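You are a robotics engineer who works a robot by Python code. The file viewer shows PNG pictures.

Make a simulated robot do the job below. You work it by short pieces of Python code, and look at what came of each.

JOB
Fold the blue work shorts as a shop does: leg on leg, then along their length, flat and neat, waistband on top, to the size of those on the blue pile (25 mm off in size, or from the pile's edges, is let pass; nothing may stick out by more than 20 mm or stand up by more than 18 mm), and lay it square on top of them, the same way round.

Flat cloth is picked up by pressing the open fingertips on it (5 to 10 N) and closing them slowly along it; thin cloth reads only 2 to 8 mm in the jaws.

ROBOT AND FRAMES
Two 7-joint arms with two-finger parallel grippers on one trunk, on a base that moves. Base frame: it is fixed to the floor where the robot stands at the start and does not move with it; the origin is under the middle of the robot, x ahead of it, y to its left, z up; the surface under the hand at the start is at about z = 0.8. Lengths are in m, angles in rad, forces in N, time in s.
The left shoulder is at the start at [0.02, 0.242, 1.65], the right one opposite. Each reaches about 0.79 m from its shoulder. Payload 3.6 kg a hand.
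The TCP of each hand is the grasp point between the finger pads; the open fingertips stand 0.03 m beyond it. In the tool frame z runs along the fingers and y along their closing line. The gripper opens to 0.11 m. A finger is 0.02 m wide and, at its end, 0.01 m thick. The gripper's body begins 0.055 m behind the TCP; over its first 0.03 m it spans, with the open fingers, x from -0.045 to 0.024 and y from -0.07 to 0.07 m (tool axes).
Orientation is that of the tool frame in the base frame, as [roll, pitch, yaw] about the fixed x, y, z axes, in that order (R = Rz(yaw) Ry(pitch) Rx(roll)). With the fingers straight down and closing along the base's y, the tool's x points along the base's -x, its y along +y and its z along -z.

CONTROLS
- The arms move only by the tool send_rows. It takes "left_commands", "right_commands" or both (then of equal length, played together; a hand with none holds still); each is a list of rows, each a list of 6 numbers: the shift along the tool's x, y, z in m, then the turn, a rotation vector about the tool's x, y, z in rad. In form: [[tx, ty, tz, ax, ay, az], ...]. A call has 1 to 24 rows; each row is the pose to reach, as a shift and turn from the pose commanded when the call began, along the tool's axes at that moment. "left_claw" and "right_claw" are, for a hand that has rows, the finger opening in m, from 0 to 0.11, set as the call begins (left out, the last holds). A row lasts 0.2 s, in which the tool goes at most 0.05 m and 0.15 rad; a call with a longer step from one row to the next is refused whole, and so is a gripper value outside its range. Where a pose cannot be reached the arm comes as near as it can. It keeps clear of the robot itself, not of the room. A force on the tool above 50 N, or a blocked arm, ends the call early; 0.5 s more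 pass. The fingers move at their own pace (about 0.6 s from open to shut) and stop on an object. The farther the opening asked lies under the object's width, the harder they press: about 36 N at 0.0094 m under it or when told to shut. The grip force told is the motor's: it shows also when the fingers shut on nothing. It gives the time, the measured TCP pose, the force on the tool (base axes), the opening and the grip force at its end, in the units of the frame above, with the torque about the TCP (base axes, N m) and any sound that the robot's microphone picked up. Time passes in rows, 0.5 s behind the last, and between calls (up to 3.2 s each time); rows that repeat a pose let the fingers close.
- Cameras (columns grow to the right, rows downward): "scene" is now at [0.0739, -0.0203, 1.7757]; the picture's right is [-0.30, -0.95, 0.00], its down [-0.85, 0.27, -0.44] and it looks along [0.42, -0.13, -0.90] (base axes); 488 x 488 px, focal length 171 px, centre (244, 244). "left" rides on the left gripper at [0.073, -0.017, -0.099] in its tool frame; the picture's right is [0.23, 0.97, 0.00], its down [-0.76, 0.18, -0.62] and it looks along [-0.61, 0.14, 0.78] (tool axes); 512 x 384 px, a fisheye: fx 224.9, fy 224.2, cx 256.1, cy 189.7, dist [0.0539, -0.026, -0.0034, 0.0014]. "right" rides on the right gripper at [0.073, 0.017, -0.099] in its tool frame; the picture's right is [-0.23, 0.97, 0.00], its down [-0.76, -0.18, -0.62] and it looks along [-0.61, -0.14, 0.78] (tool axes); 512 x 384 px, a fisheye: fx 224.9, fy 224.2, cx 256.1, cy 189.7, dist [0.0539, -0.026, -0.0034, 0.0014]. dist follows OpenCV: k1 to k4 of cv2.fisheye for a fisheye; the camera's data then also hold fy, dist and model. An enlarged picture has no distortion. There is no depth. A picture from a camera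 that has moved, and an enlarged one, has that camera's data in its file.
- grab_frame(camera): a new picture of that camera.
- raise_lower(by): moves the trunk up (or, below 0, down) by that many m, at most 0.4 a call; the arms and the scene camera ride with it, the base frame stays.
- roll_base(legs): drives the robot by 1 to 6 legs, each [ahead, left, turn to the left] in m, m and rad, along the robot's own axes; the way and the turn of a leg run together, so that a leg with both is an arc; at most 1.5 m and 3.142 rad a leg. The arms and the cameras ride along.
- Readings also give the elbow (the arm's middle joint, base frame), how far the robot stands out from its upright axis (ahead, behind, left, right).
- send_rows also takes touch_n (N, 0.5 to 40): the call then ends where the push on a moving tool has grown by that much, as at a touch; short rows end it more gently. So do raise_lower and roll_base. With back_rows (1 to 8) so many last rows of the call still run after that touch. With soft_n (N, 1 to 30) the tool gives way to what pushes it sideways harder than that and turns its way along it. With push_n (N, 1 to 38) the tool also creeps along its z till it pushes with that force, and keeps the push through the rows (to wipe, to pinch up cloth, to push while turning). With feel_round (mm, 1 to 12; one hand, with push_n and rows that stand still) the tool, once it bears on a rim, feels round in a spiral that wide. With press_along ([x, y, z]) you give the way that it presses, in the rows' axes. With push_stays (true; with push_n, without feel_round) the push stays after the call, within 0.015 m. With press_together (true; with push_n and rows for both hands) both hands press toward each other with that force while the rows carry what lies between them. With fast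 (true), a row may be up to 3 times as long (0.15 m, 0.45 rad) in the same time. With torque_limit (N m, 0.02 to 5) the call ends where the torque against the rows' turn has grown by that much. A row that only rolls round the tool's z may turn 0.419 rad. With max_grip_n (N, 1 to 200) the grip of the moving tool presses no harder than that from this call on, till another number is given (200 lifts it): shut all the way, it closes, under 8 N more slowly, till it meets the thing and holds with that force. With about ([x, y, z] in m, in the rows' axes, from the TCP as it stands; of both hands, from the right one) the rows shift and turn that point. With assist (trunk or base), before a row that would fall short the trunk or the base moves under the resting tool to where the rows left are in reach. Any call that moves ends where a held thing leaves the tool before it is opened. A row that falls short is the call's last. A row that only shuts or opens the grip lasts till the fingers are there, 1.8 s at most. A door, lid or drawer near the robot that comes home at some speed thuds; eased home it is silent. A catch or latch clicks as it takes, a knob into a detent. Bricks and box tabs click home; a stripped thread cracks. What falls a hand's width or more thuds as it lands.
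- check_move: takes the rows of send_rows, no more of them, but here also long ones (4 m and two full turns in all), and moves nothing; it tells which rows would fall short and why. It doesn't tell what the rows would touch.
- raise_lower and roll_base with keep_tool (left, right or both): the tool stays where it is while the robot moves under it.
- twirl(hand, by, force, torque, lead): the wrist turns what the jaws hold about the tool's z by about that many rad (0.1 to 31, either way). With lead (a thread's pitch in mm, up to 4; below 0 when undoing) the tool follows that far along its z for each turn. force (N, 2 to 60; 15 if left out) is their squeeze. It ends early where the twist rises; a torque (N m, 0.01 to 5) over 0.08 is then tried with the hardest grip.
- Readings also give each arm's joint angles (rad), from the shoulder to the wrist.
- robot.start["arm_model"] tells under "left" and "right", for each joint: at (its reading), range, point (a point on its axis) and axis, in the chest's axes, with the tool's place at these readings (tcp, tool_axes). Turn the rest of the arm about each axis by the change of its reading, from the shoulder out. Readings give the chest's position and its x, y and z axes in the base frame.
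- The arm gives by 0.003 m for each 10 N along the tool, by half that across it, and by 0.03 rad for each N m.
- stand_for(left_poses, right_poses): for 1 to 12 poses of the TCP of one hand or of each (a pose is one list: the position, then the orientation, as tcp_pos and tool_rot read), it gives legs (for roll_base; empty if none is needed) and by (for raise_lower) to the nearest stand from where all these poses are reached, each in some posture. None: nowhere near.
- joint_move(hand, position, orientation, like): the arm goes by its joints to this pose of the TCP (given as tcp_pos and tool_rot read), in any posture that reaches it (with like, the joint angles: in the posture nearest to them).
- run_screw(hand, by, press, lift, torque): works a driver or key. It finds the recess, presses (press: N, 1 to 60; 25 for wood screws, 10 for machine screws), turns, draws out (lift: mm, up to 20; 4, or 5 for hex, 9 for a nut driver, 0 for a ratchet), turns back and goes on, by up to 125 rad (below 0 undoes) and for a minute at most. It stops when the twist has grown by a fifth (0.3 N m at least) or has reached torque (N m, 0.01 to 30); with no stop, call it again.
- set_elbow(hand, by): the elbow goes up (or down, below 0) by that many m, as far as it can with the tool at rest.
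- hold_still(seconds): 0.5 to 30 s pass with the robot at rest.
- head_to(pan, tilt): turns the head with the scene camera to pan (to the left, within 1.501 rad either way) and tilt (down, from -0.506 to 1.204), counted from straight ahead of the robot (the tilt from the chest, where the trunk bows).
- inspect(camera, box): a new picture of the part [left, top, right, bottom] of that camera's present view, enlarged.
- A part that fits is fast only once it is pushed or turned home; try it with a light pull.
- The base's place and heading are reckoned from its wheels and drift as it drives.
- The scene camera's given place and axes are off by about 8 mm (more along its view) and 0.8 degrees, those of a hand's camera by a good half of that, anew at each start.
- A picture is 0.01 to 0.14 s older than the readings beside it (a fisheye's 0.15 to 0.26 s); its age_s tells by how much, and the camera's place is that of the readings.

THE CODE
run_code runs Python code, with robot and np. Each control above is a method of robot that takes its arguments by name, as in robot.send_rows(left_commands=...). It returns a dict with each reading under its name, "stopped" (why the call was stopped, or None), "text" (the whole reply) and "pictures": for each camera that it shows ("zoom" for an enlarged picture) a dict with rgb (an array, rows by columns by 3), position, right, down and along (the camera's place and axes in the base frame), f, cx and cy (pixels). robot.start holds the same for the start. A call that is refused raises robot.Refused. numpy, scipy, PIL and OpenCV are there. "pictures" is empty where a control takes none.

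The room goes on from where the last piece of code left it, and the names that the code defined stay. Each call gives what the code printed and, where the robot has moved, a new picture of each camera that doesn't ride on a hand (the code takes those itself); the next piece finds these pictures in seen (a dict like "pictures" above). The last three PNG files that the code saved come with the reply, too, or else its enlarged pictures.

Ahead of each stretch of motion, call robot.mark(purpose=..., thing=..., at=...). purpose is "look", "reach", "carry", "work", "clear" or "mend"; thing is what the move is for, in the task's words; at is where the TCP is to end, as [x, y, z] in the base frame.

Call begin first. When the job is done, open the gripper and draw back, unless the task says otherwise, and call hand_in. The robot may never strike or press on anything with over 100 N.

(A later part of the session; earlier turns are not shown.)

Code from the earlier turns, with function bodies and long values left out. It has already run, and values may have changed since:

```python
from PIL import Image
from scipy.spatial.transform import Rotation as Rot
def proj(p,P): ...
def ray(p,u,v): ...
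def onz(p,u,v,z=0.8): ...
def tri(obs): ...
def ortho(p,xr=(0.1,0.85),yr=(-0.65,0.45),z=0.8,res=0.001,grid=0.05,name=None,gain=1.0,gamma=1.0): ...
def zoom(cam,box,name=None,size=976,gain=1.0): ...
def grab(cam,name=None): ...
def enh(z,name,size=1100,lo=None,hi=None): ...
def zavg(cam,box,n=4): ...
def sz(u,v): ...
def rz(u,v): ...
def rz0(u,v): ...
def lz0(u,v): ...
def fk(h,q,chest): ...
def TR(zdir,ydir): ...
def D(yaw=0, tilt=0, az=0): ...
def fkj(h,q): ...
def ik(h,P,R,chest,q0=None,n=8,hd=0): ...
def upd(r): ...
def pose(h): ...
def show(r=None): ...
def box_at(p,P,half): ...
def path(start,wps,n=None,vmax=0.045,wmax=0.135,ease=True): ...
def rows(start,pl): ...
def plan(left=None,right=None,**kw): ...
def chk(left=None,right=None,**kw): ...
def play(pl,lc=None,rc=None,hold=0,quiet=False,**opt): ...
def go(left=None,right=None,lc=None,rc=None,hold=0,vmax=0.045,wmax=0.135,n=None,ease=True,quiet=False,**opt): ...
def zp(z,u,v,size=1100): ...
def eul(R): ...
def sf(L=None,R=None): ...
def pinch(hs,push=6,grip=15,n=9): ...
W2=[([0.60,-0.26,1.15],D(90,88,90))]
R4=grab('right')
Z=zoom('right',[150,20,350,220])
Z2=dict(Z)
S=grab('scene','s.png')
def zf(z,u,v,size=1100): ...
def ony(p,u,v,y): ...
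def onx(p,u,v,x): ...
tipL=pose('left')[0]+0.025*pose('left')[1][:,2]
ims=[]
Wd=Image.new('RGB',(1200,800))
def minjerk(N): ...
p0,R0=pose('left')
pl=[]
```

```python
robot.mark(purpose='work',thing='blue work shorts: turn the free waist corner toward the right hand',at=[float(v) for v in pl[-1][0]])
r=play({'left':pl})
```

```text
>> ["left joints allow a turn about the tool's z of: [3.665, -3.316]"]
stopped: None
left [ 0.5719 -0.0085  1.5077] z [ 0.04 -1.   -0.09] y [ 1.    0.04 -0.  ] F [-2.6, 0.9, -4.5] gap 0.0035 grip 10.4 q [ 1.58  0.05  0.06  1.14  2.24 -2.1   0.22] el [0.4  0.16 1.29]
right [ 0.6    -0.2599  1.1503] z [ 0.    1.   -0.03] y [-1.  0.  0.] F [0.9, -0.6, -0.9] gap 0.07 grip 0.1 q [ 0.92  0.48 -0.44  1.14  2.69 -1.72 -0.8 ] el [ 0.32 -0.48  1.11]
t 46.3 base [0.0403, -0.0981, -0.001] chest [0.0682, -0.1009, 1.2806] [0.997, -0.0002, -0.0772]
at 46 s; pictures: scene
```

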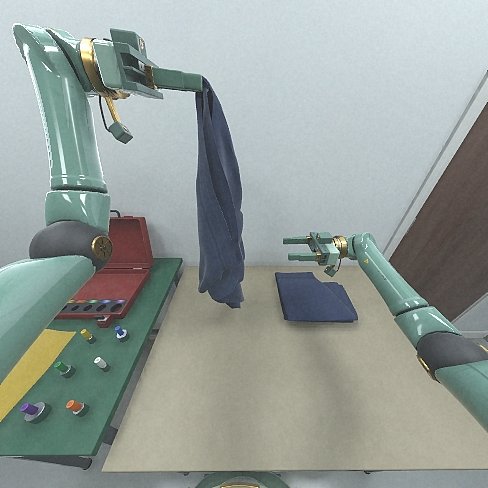

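```python
def flip(z): 
    z2=dict(z); z2['rgb']=z['rgb'][::-1,::-1]; return z2
S=grab('scene','s.png')
ZS=zoom('scene',[185,170,305,290]); enh(ZS,'z1.png')
ZR=zoom('right',[190,30,370,210]); enh(flip(ZR),'z2.png')
```

```text
at 48 s; pictures: s.png, z1.png, z2.png
```

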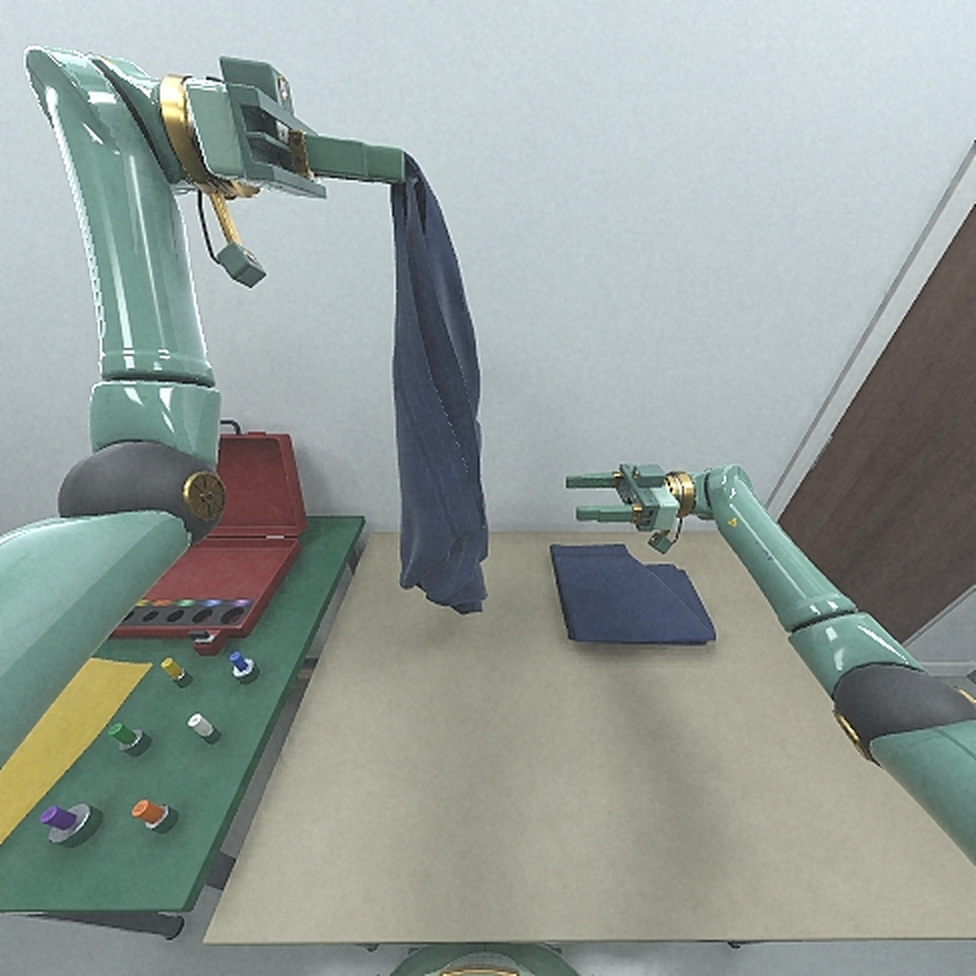

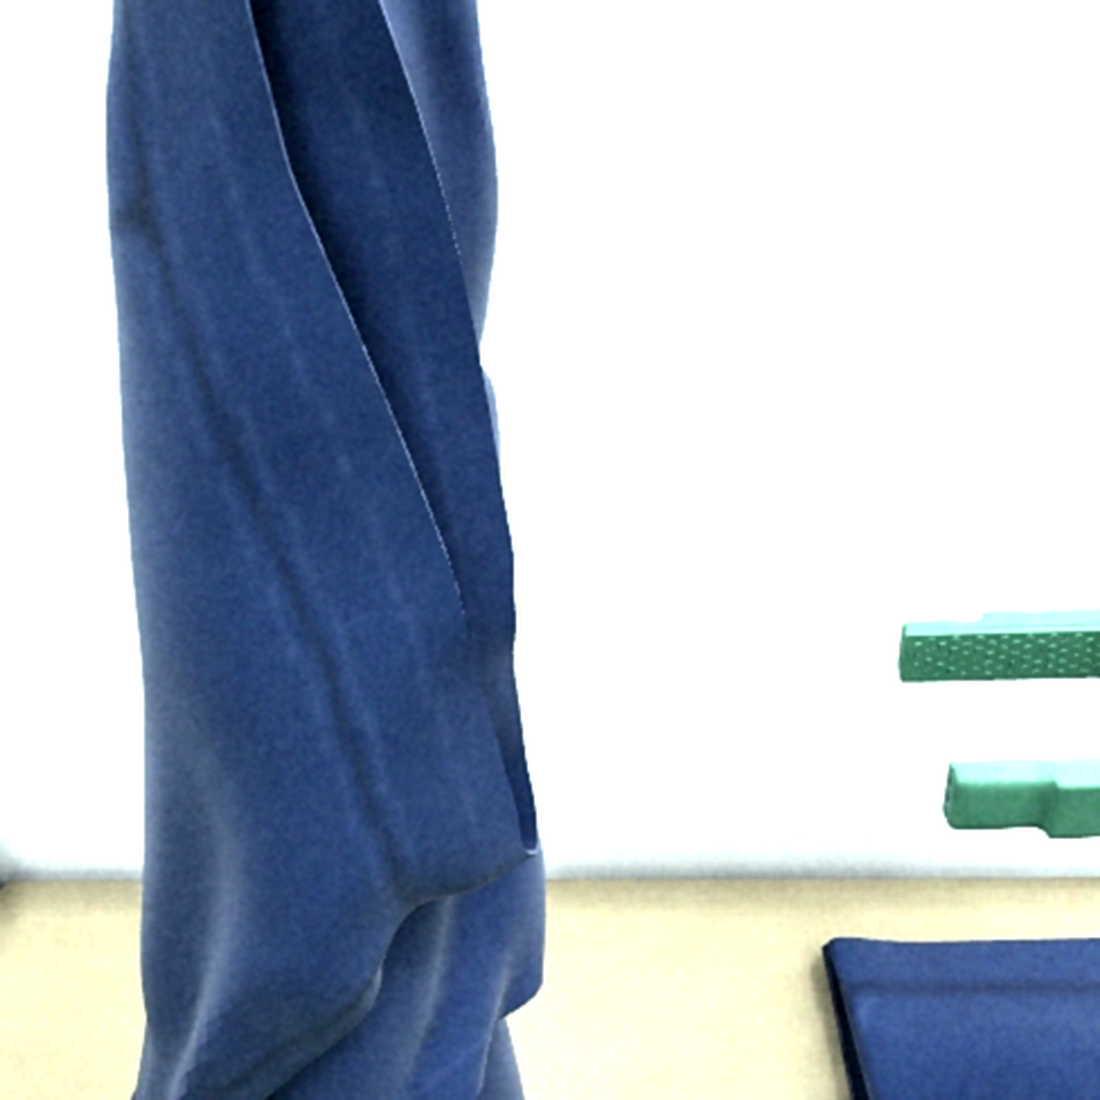

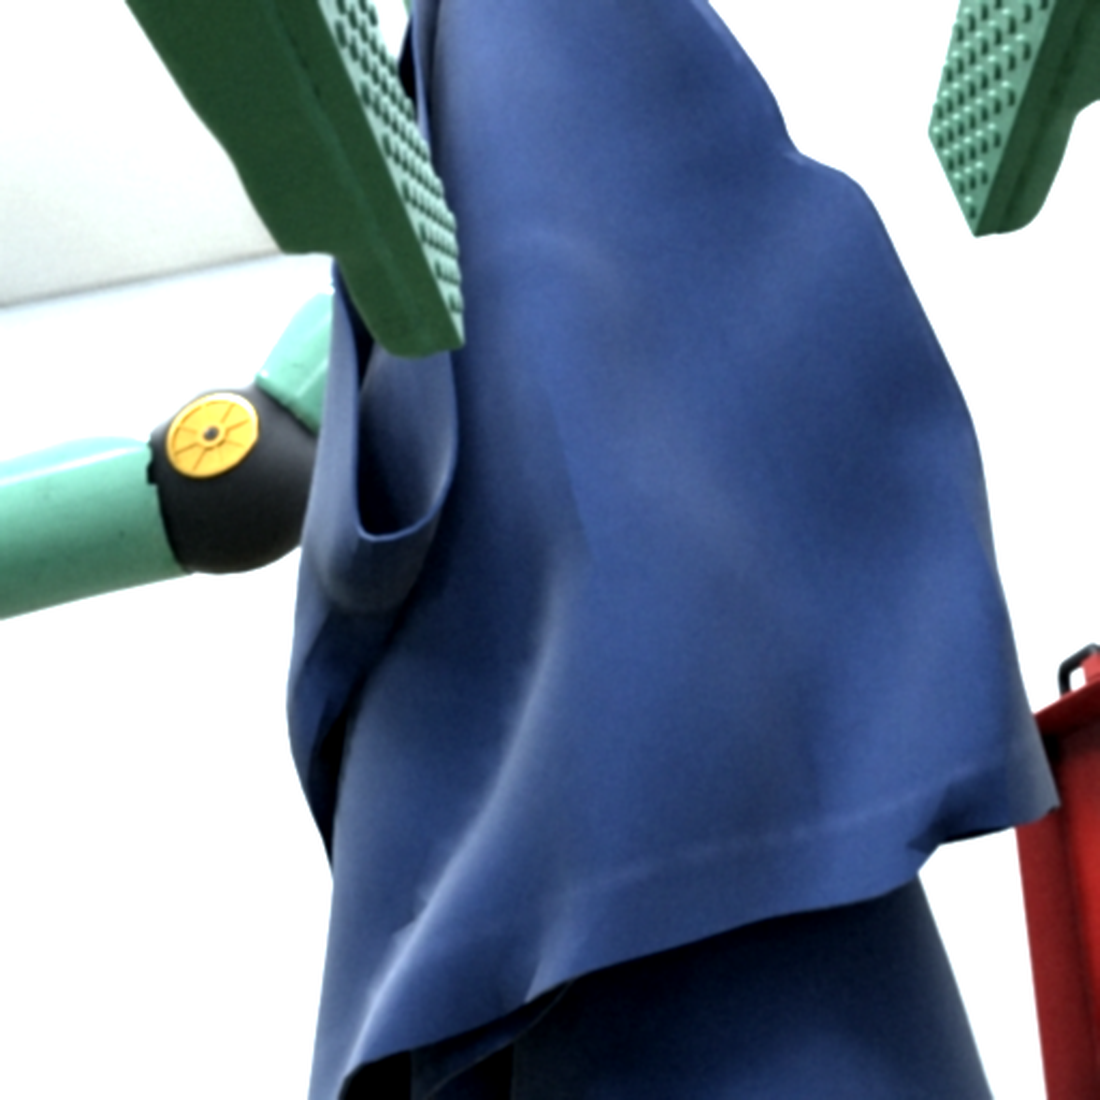

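```python
c,e=tri([zp(ZS,532,855),zf(ZR,378,538)]); print('corner',c,e)
print('band end',tri([zp(ZS,410,900),zf(ZR,360,610)]))
print('hem far corner',tri([zp(ZS,503,1015),zf(ZR,1058,803)]))
print('bump',tri([zp(ZS,482,365),zf(ZR,800,155)]))
print('left tip in scene', proj(S,pose('left')[0]+0.03*pose('left')[1][:,2])*2, 'right tips',[ (proj(ZS,pose('right')[0]+0.03*pose('right')[1][:,2]+s*0.035*pose('right')[1][:,1])*1100/488).round() for s in (-1,1)])
print('right tips in right',[ (1100-proj(ZR,pose('right')[0]+0.03*pose('right')[1][:,2]+s*0.035*pose('right')[1][:,1]+0.01*pose('right')[1][:,0])*1100/512).round() for s in (-1,1)])
print(np.linalg.norm(c-(pose('left')[0]+0.025*pose('left')[1][:,2])))
```

```text
corner [ 0.521634   -0.09890091  1.16118927] [0.0035, 0.0035]
band end (array([ 0.5088248 , -0.06497104,  1.15549326]), [0.0032, 0.0032])
hem far corner (array([ 0.62418617, -0.09621729,  1.04875366]), [0.0453, 0.0453])
bump (array([ 0.65244416, -0.08434853,  1.25191937]), [0.0035, 0.0035])
left tip in scene [413.94844034 173.16812318] right tips [array([914., 655.]), array([958., 780.])]
right tips in right [array([975., 273.]), array([464., 381.])]
0.3542076742019446
at 48 s; pictures: none, as the robot has not moved
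```

```python
robot.mark(purpose='reach',thing='second waist corner of the blue work shorts',at=[0.527,-0.097,1.176])
go(right=[([0.55,-0.21,1.17],D(96,88,96)),([0.535,-0.15,1.176],D(100,88,100))],vmax=0.03)
ZS=zoom('scene',[195,190,295,290]); enh(ZS,'z1.png')
ZR=zoom('right',[190,30,370,210]); enh(flip(ZR),'z2.png')
```

```text
>> ["right joints allow a turn about the tool's z of: [4.014, -3.142]"]
stopped: None
left [ 0.5714 -0.0086  1.5074] z [ 0.04 -1.   -0.09] y [ 1.    0.04 -0.  ] F [-2.1, 0.7, -4.4] gap 0.0035 grip 10.3 q [ 1.58  0.05  0.05  1.14  2.24 -2.1   0.22] el [0.4  0.16 1.29]
right [ 0.5339 -0.15    1.176 ] z [-0.17  0.98 -0.04] y [-0.99 -0.17  0.  ] F [0.7, -0.2, -0.7] gap 0.07 grip 0.1 q [ 0.85  0.35 -0.48  1.45  2.53 -1.61 -0.63] el [ 0.31 -0.44  1.08]
t 49.4 base [0.0403, -0.0981, -0.001] chest [0.0685, -0.101, 1.2794] [0.997, -0.0002, -0.0777]
at 50 s; pictures: scene, z1.png, z2.png
```

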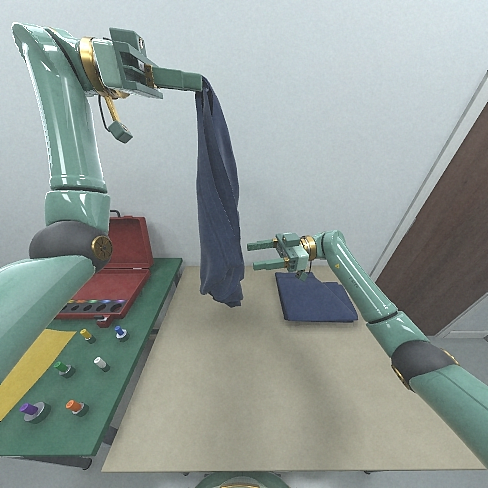

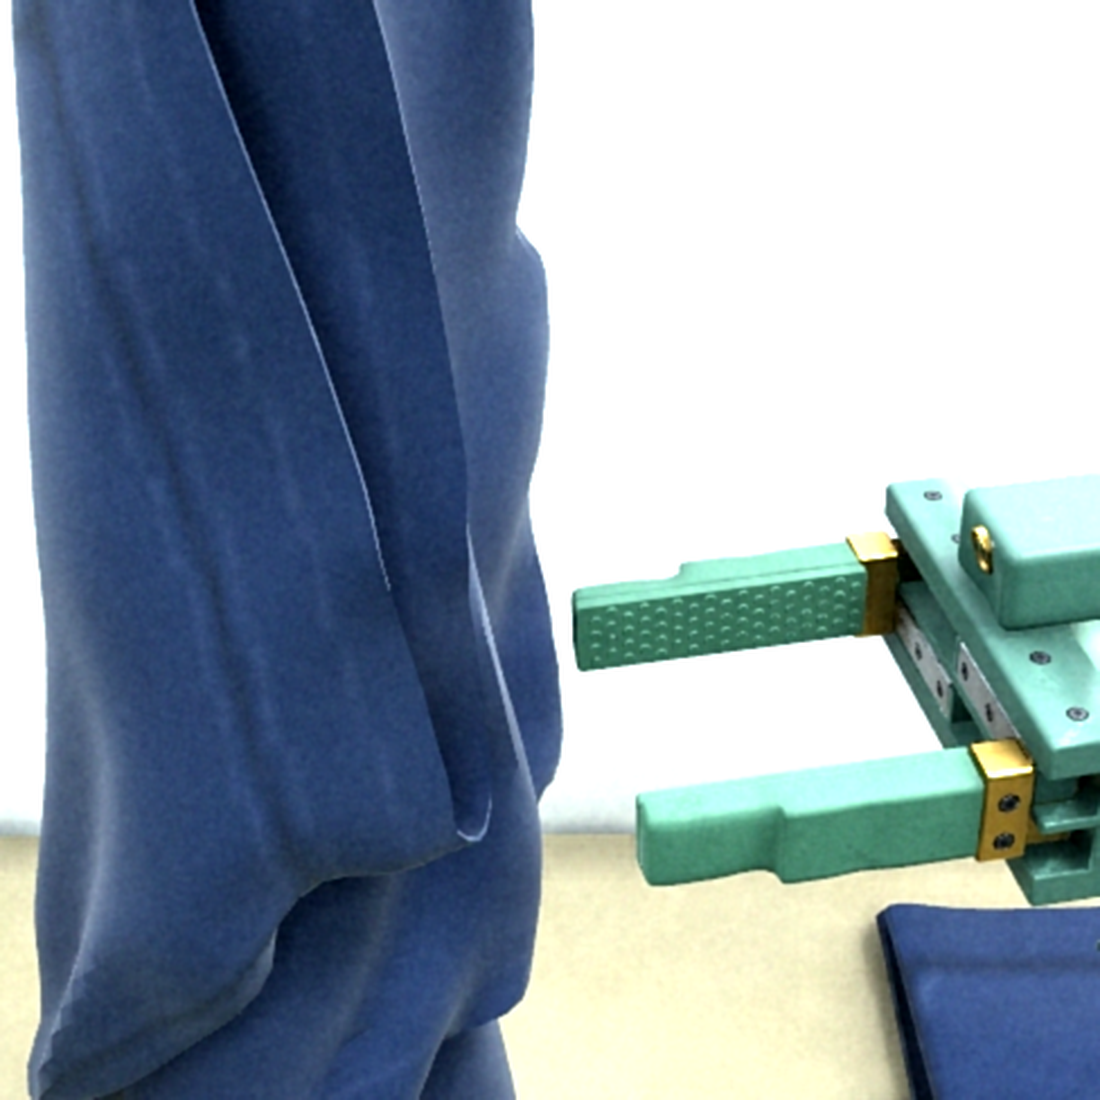

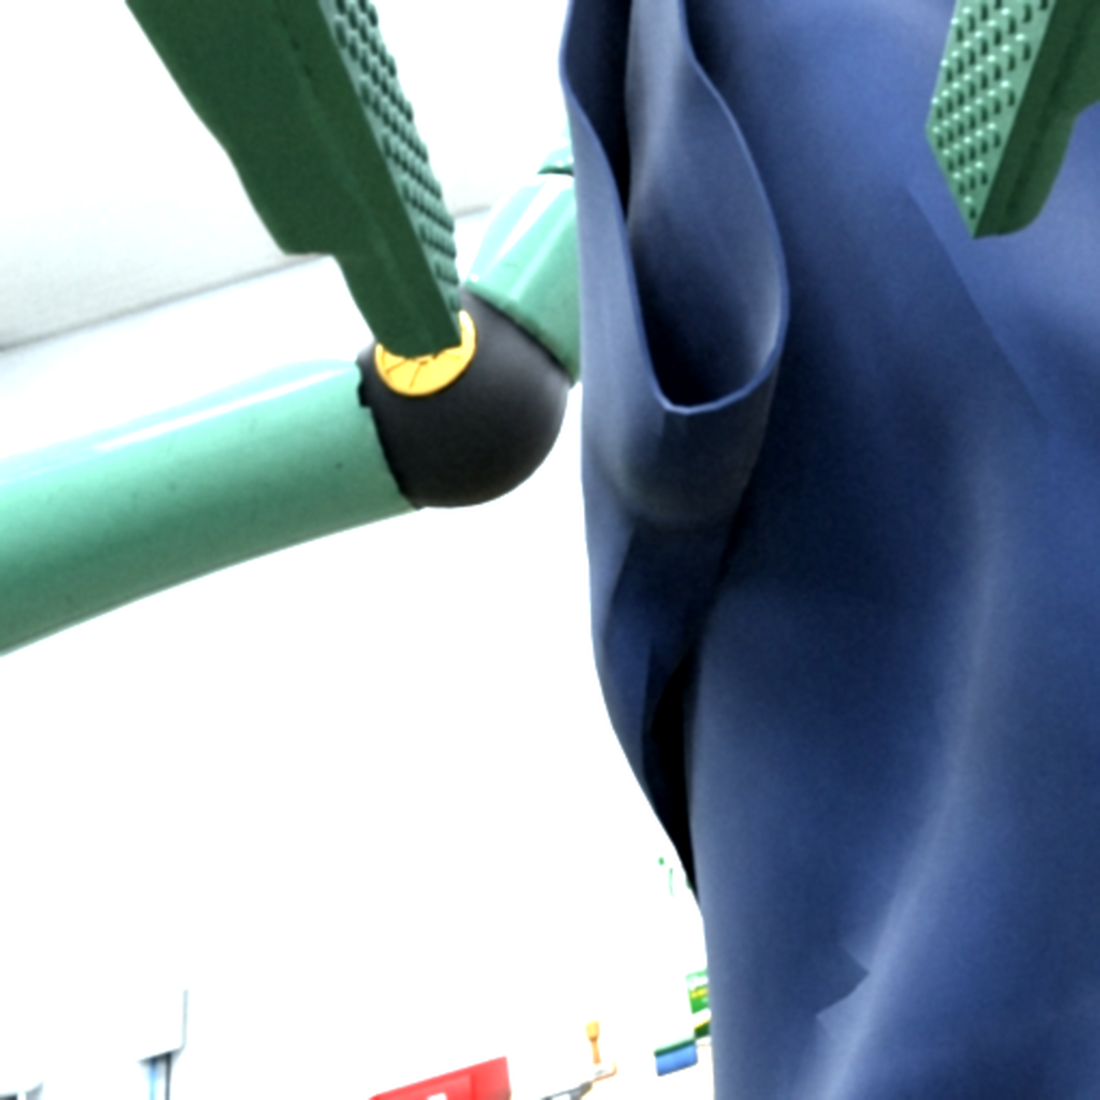

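```python
c,e=tri([zp(ZS,470,840),zf(ZR,690,411)]); print('corner',c,e)
f,e=tri([zp(ZS,581,670),zf(ZR,977,237)]); p,R=pose('right'); f0=p+R@np.array([0.01,-0.035,0.03]); print('tip',f,e,f0,f-f0)
print('corner in tool',R.T@(c-(f-f0)-p))
print('left edge',tri([zp(ZS,388,585),zf(ZR,612,170)]),'right edge',tri([zp(ZS,490,800),zf(ZR,778,360)]))
```

```text
corner [ 0.51357986 -0.08655102  1.16166053] [0.007, 0.007]
tip [ 0.56419562 -0.11294476  1.16759231] [0.003, 0.003] [ 0.56325137 -0.11483137  1.16474545] [0.00094426 0.00188661 0.00284686]
corner in tool [0.01463823 0.01029269 0.06494037]
left edge (array([ 0.51133399, -0.06955552,  1.22644488]), [0.0005, 0.0005]) right edge (array([ 0.5286669 , -0.09178089,  1.16234742]), [0.0083, 0.0083])
at 50 s; pictures: none, as the robot has not moved
```

```python
p,R=pose('right')
go(right=[(p+R@np.array([0.002,0.004,0.064]),R)],rc=0.056,vmax=0.02,quiet=True)
ZR=zoom('right',[190,30,370,210]); enh(flip(ZR),'z1.png')
r=upd(robot.send_rows(right_commands=[[0]*6]*3,right_claw=0.0)); show(r)
ZS=zoom('scene',[195,190,295,290]); enh(ZS,'z2.png')
ZR=zoom('right',[190,30,370,210]); enh(flip(ZR),'z3.png')
```

```text
>> ["right joints allow a turn about the tool's z of: [4.014, -2.793]"]
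stopped: None
left [ 0.5715 -0.0084  1.5074] z [ 0.04 -1.   -0.09] y [ 1.    0.04 -0.  ] F [-2.4, 0.8, -4.7] gap 0.0035 grip 10.2 q [ 1.58  0.05  0.05  1.14  2.24 -2.1   0.22] el [0.4  0.16 1.29]
right [ 0.5189 -0.0879  1.1716] z [-0.17  0.98 -0.04] y [-0.99 -0.17  0.  ] F [0.3, -0.5, -0.5] gap 0.0032 grip 35.9 q [ 0.83  0.24 -0.53  1.5   2.37 -1.48 -0.63] el [ 0.32 -0.4   1.07]
t 54.4 base [0.0403, -0.0981, -0.001] chest [0.0686, -0.1009, 1.2794] [0.997, -0.0002, -0.0778]
at 55 s; pictures: scene, z1.png, z2.png, z3.png
```

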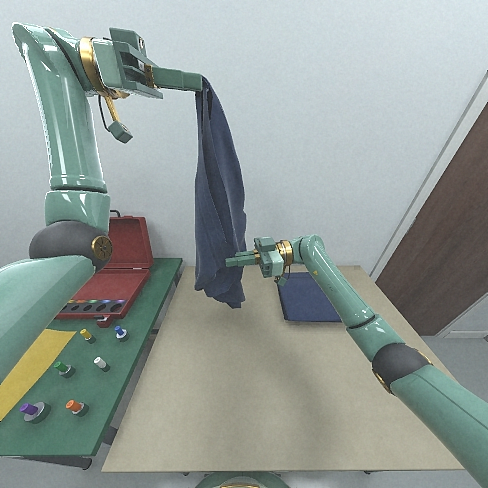

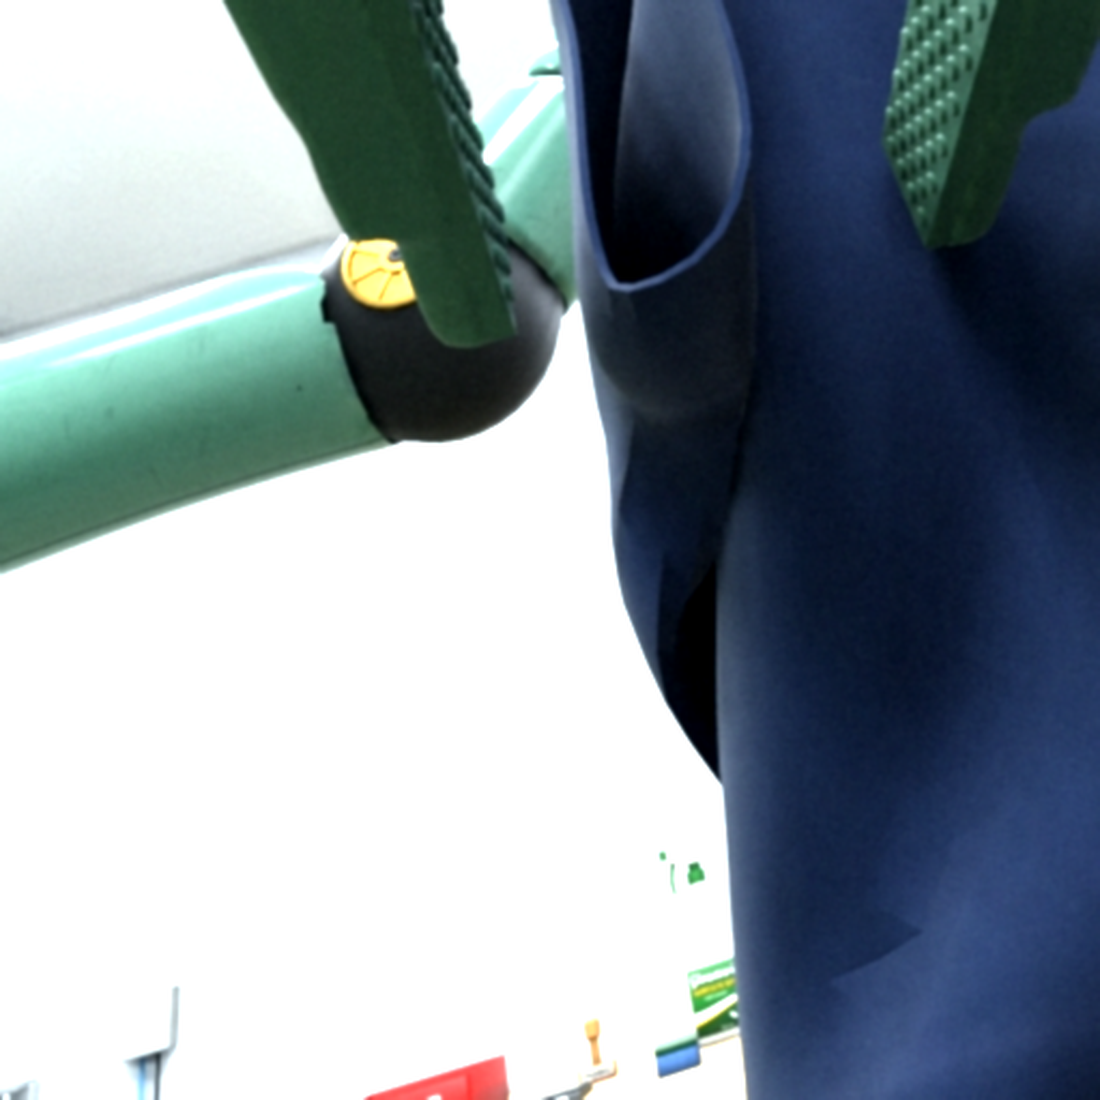

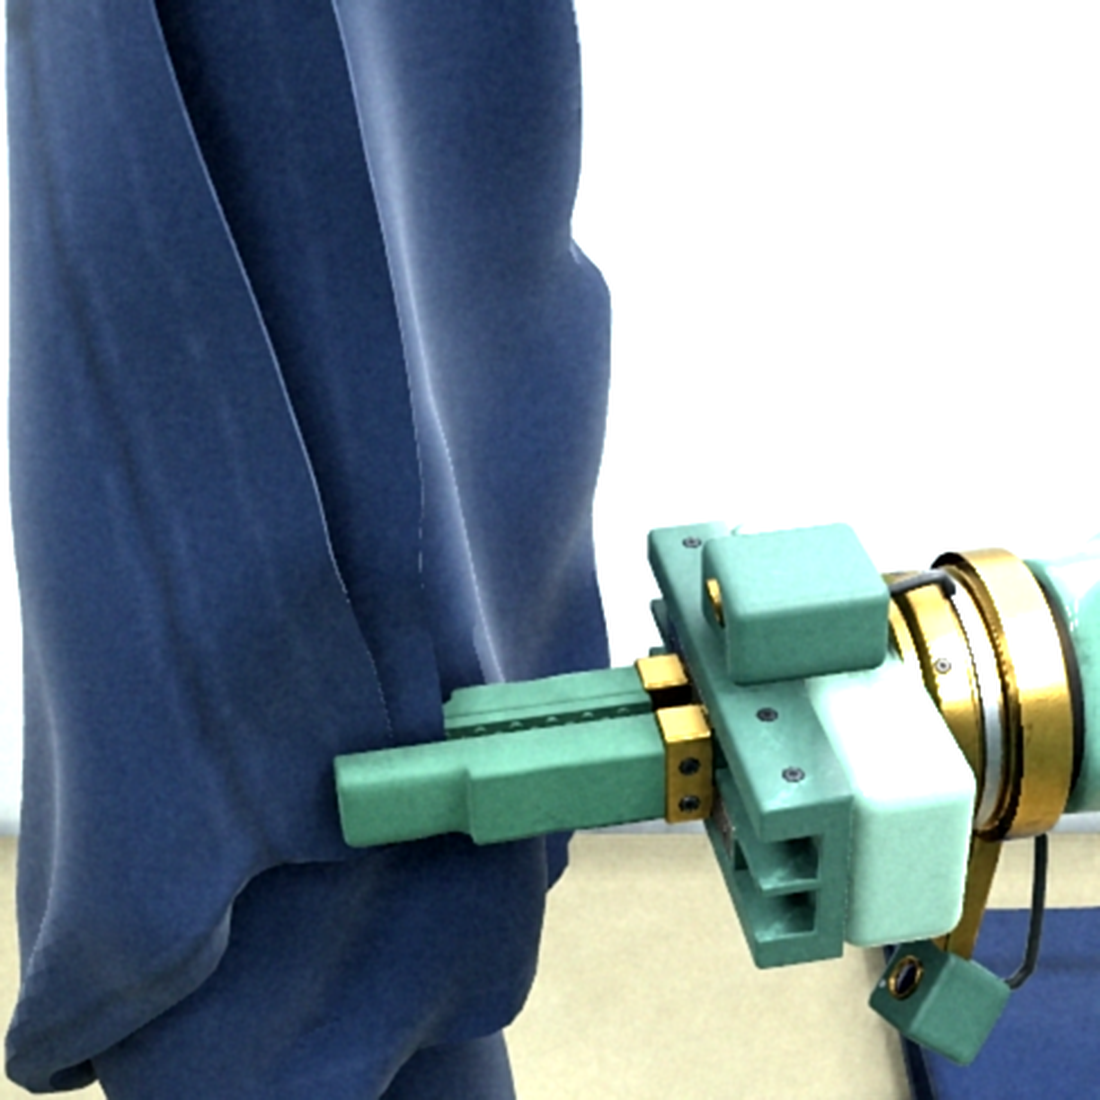

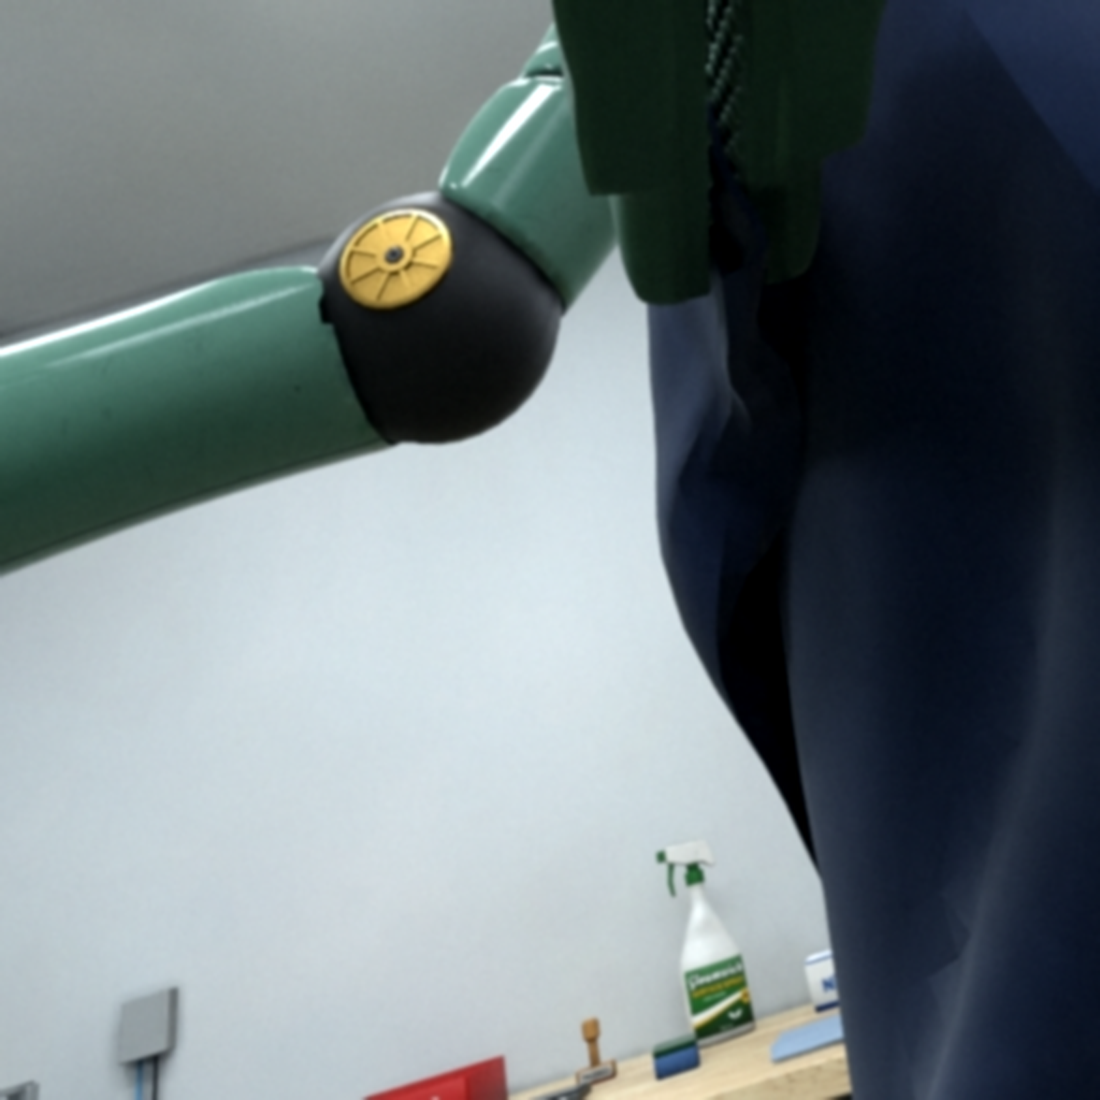

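```python
GL,GR=0.024,0.016   # grip point beyond the TCP
def gp(h,g=None):
    p,R=pose(h); return p+R[:,2]*(g if g is not None else (GL if h=='left' else GR))
def tcp_for(h,P,R,g=None): return (np.array(P,float)-R[:,2]*(g if g is not None else (GL if h=='left' else GR)),R)
def slerp(R0,R1,s): return R0@Rot.from_rotvec(Rot.from_matrix(R0.T@R1).as_rotvec()*s).as_matrix()
def chkpl(pl):
    N=len(next(iter(pl.values()))); idx=list(range(N)) if N<=24 else list(np.round(np.linspace(0,N-1,24)).astype(int))
    for h,v in pl.items():
        P=np.array([pose(h)[0]]+[a for a,b in v]); RR=[pose(h)[1]]+[b for a,b in v]
        print(h,'max step',np.linalg.norm(np.diff(P,axis=0),axis=1).max().round(3),max(np.linalg.norm(Rot.from_matrix(RR[i].T@RR[i+1]).as_rotvec()) for i in range(N)).round(3))
    r=robot.check_move(**{h+'_commands':rows(pose(h),[v[i] for i in idx]) for h,v in pl.items()}); print(r['text'])
a0,b0=gp('left'),gp('right'); print(a0,b0,np.linalg.norm(a0-b0))
m0=(a0+b0)/2; d0=(a0-b0); l0=np.linalg.norm(d0); d0/=l0
m1=np.array([0.63,-0.12,1.37]); d1=np.array([0,1.,0]); l1=0.345
RL1=D(-65,85,-65); RR1=D(65,75,65)
pl={'left':[],'right':[]}
for s in minjerk(18):
    m=m0+(m1-m0)*s; d=d0+(d1-d0)*s; d/=np.linalg.norm(d); l=l0+(l1-l0)*s-0.02*np.sin(np.pi*s)
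    pl['left'].append(tcp_for('left',m+d*l/2,slerp(pose('left')[1],RL1,s)))
    pl['right'].append(tcp_for('right',m-d*l/2,slerp(pose('right')[1],RR1,s)))
chkpl(pl)
```

```text
[ 0.57249278 -0.03228485  1.50527202] [ 0.51618793 -0.07214427  1.17096615] 0.3413494109961738
left max step 0.023 0.041
right max step 0.038 0.067
every row is in reach
at 58 s; pictures: scene
```

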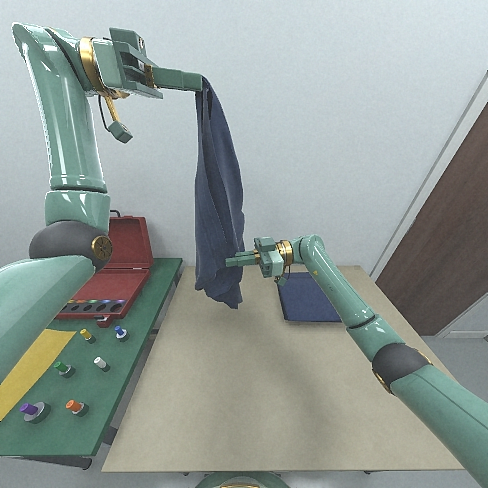

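```python
robot.mark(purpose='work',thing='blue work shorts: spread them by the waistband',at=[float(v) for v in pl['right'][-1][0]])
r=play(pl,max_grip_n=34)
S=grab('scene','s.png'); grab('left','l.png'); grab('right','r.png')
```

```text
>> ["left joints allow a turn about the tool's z of: [3.316, -3.665]", "right joints allow a turn about the tool's z of: [3.491, -3.142]"]
stopped: None
left [0.6205 0.0725 1.3725] z [ 0.42 -0.91 -0.08] y [ 0.91  0.42 -0.  ] F [-3.2, -2.0, -2.8] gap 0.0038 grip 11.3 q [ 1.17  0.1   0.22  1.51  1.91 -2.01  0.1 ] el [0.38 0.18 1.16]
right [ 0.6244 -0.3059  1.3738] z [ 0.4   0.88 -0.26] y [-0.91  0.41 -0.  ] F [0.5, 3.5, -2.5] gap 0.0032 grip 36.4 q [ 1.35  0.66 -0.48  1.38  2.26 -1.51 -0.11] el [ 0.34 -0.52  1.23]
t 62.1 base [0.0403, -0.0981, -0.001] chest [0.0686, -0.101, 1.2793] [0.997, -0.0002, -0.0778]
at 64 s; pictures: scene, s.png, l.png, r.png
```

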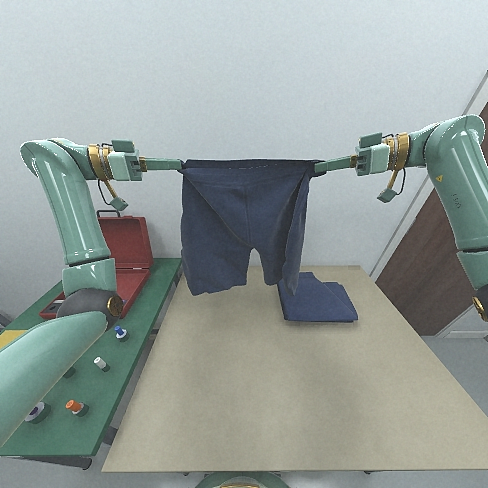

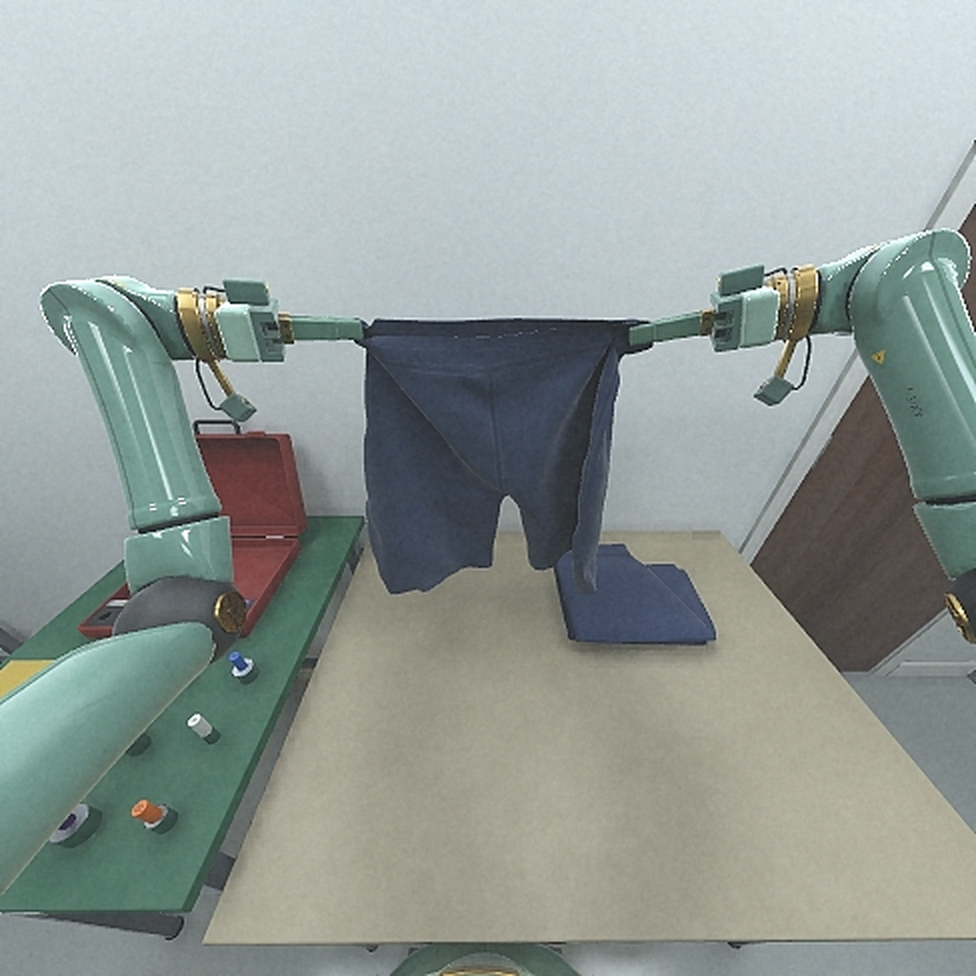

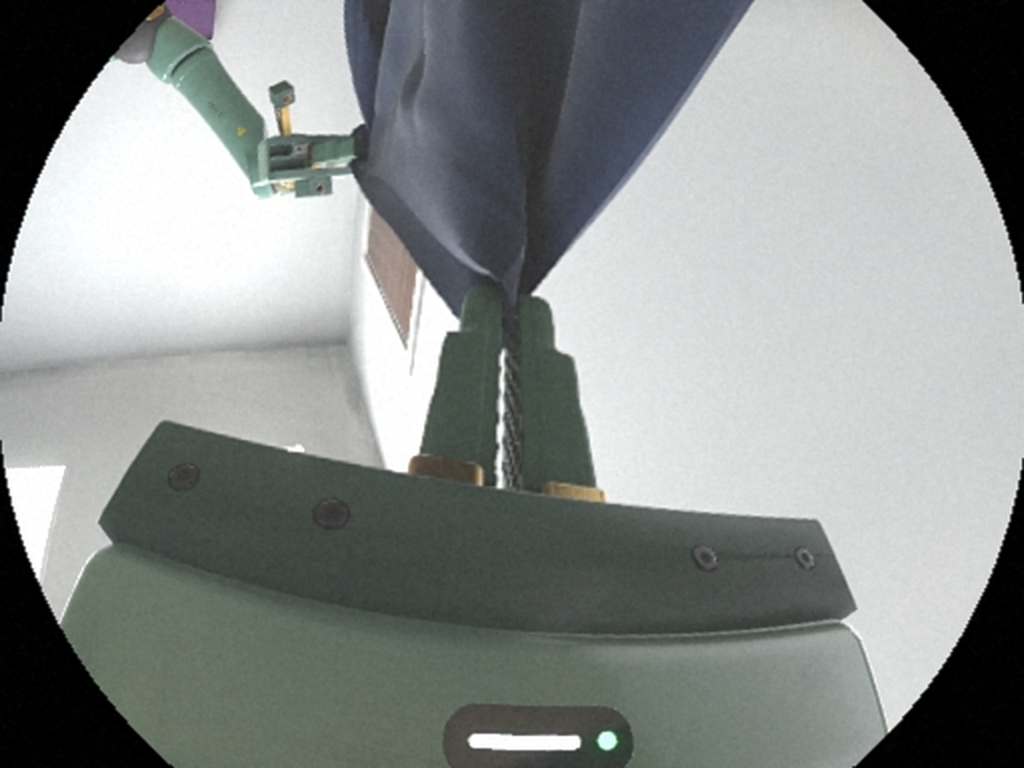

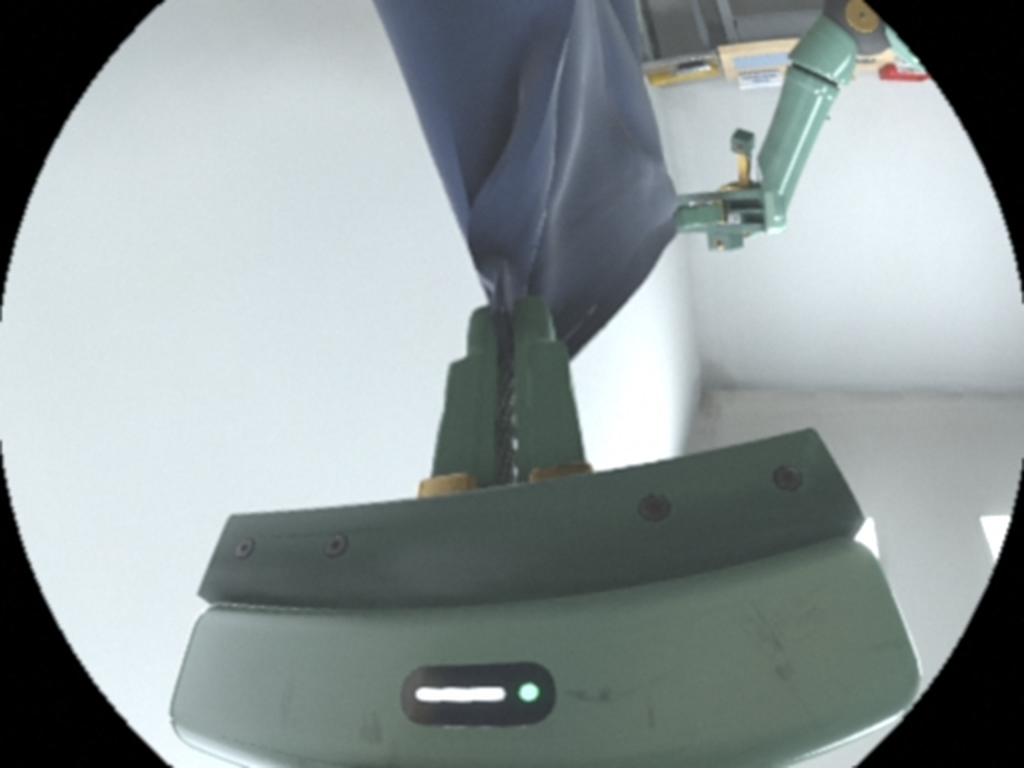

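```python
S=grab('scene')
ZS=zoom('scene',[165,145,330,310]); enh(ZS,'z1.png')
ZL=zoom('left',[160,0,360,170]); enh(flip(ZL),'z2.png',900)
ZR=zoom('right',[170,0,370,190]); enh(flip(ZR),'z3.png',900)
```

```text
at 68 s; pictures: z1.png, z2.png, z3.png
```

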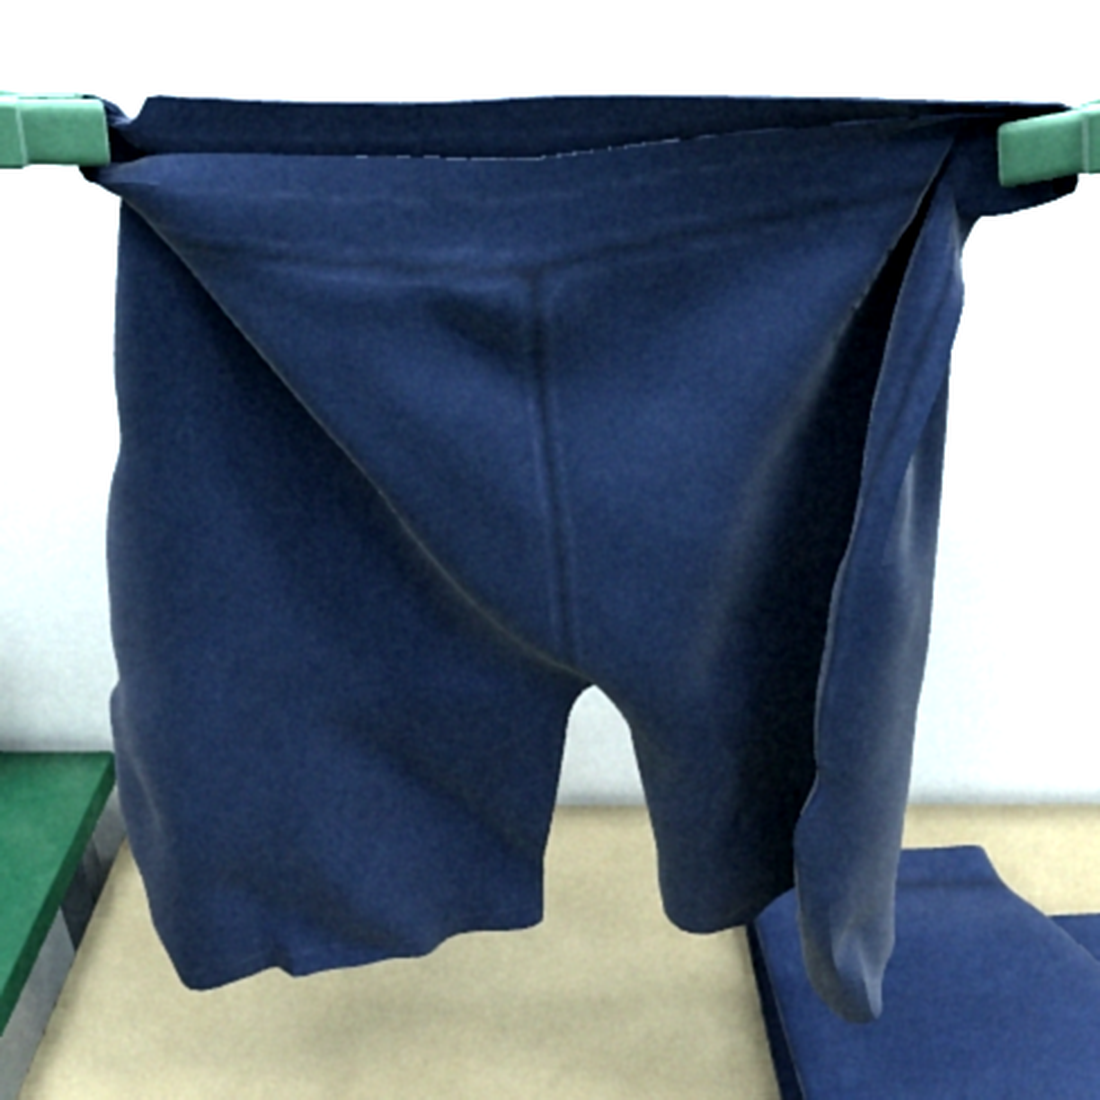

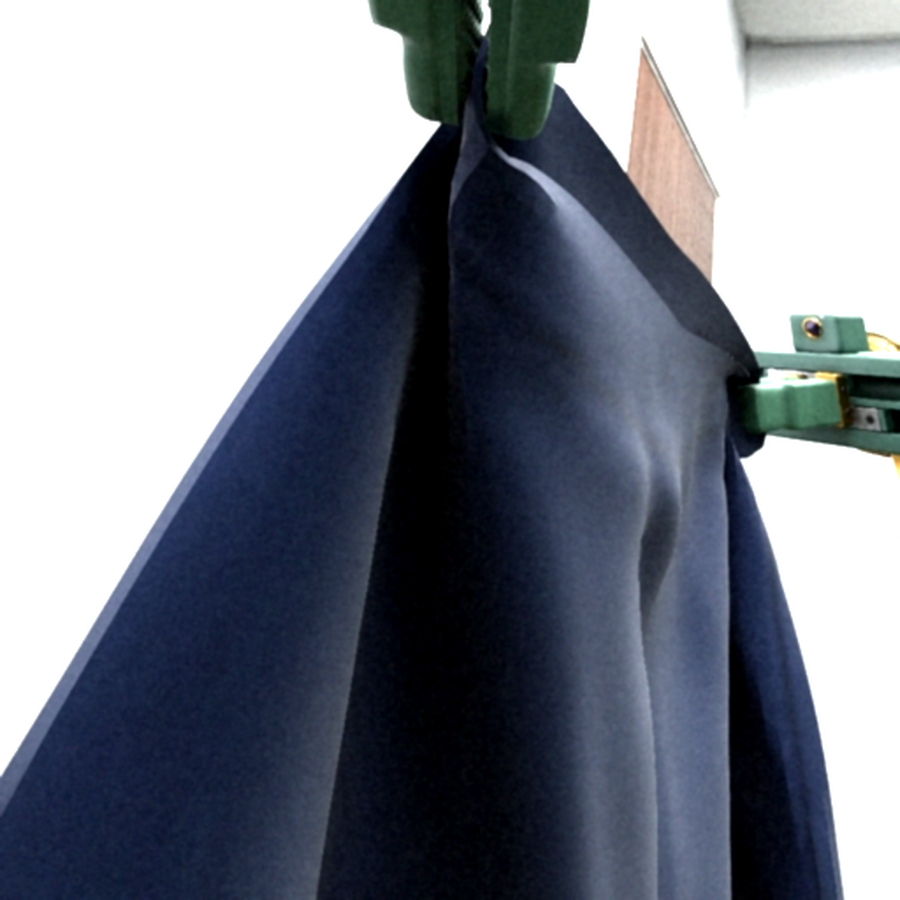

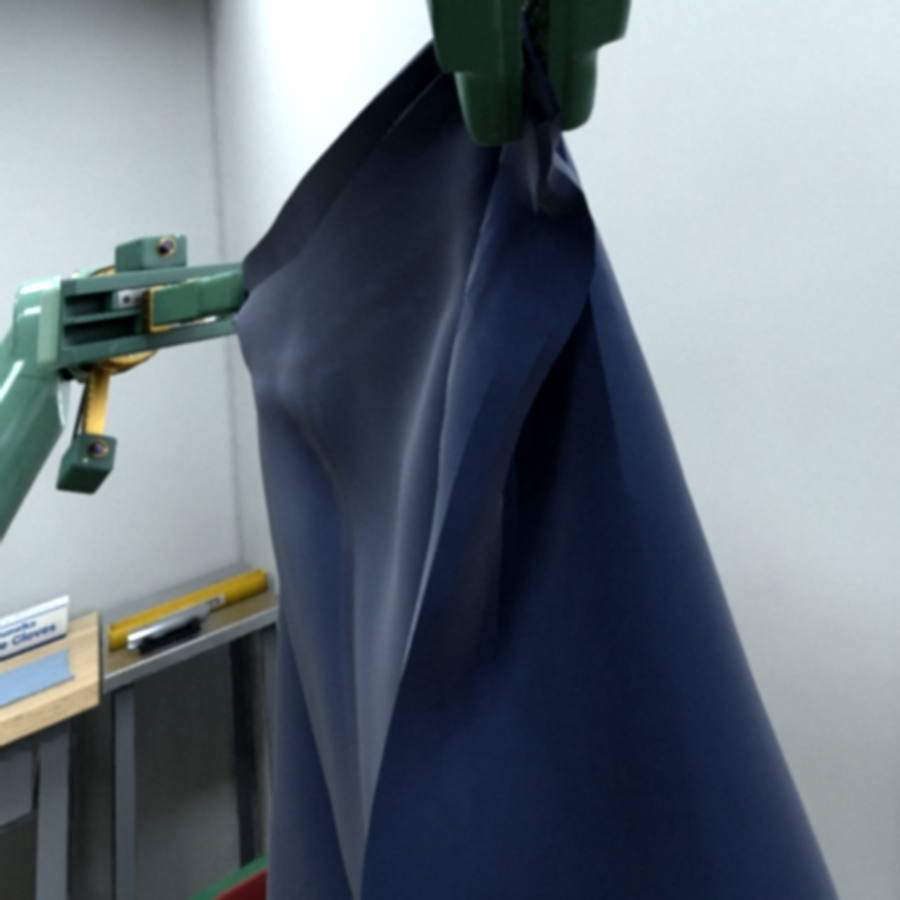

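```python
for z in [0.89,0.91]:
    print(z,[tuple(onz(*zp(ZS,u,v),z)[:2].round(3).tolist()) for u,v in [(115,700),(150,925),(195,990),(290,975),(440,940),(543,920),(665,915),(700,933),(760,912),(800,960),(860,1022),(882,1000),(895,930)]])
print('crotch',onx(*zp(ZS,595,685),0.63))
print('band',onx(*zp(ZS,540,275),0.63),onx(*zp(ZS,540,155),0.63),onx(*zp(ZS,540,100),0.63))
ZL=zoom('left',[200,100,320,200]); enh(flip(ZL),'z2.png',900)
ZS2=zoom('scene',[160,135,240,215]); enh(ZS2,'z1.png',1000)
```

```text
0.89 [(0.941, 0.238), (0.696, 0.142), (0.643, 0.101), (0.655, 0.045), (0.683, -0.046), (0.7, -0.112), (0.704, -0.191), (0.689, -0.212), (0.707, -0.254), (0.667, -0.272), (0.62, -0.298), (0.636, -0.315), (0.691, -0.338)]
0.91 [(0.914, 0.226), (0.677, 0.134), (0.627, 0.093), (0.638, 0.04), (0.665, -0.048), (0.681, -0.111), (0.686, -0.188), (0.671, -0.208), (0.688, -0.248), (0.649, -0.266), (0.604, -0.291), (0.62, -0.308), (0.673, -0.33)]
crotch [ 0.63       -0.13398859  1.12781748]
band [ 0.63       -0.1062352   1.32199153] [ 0.63       -0.10595041  1.36495738] [ 0.63       -0.10583013  1.38310298]
at 69 s; pictures: z2.png, z1.png
```

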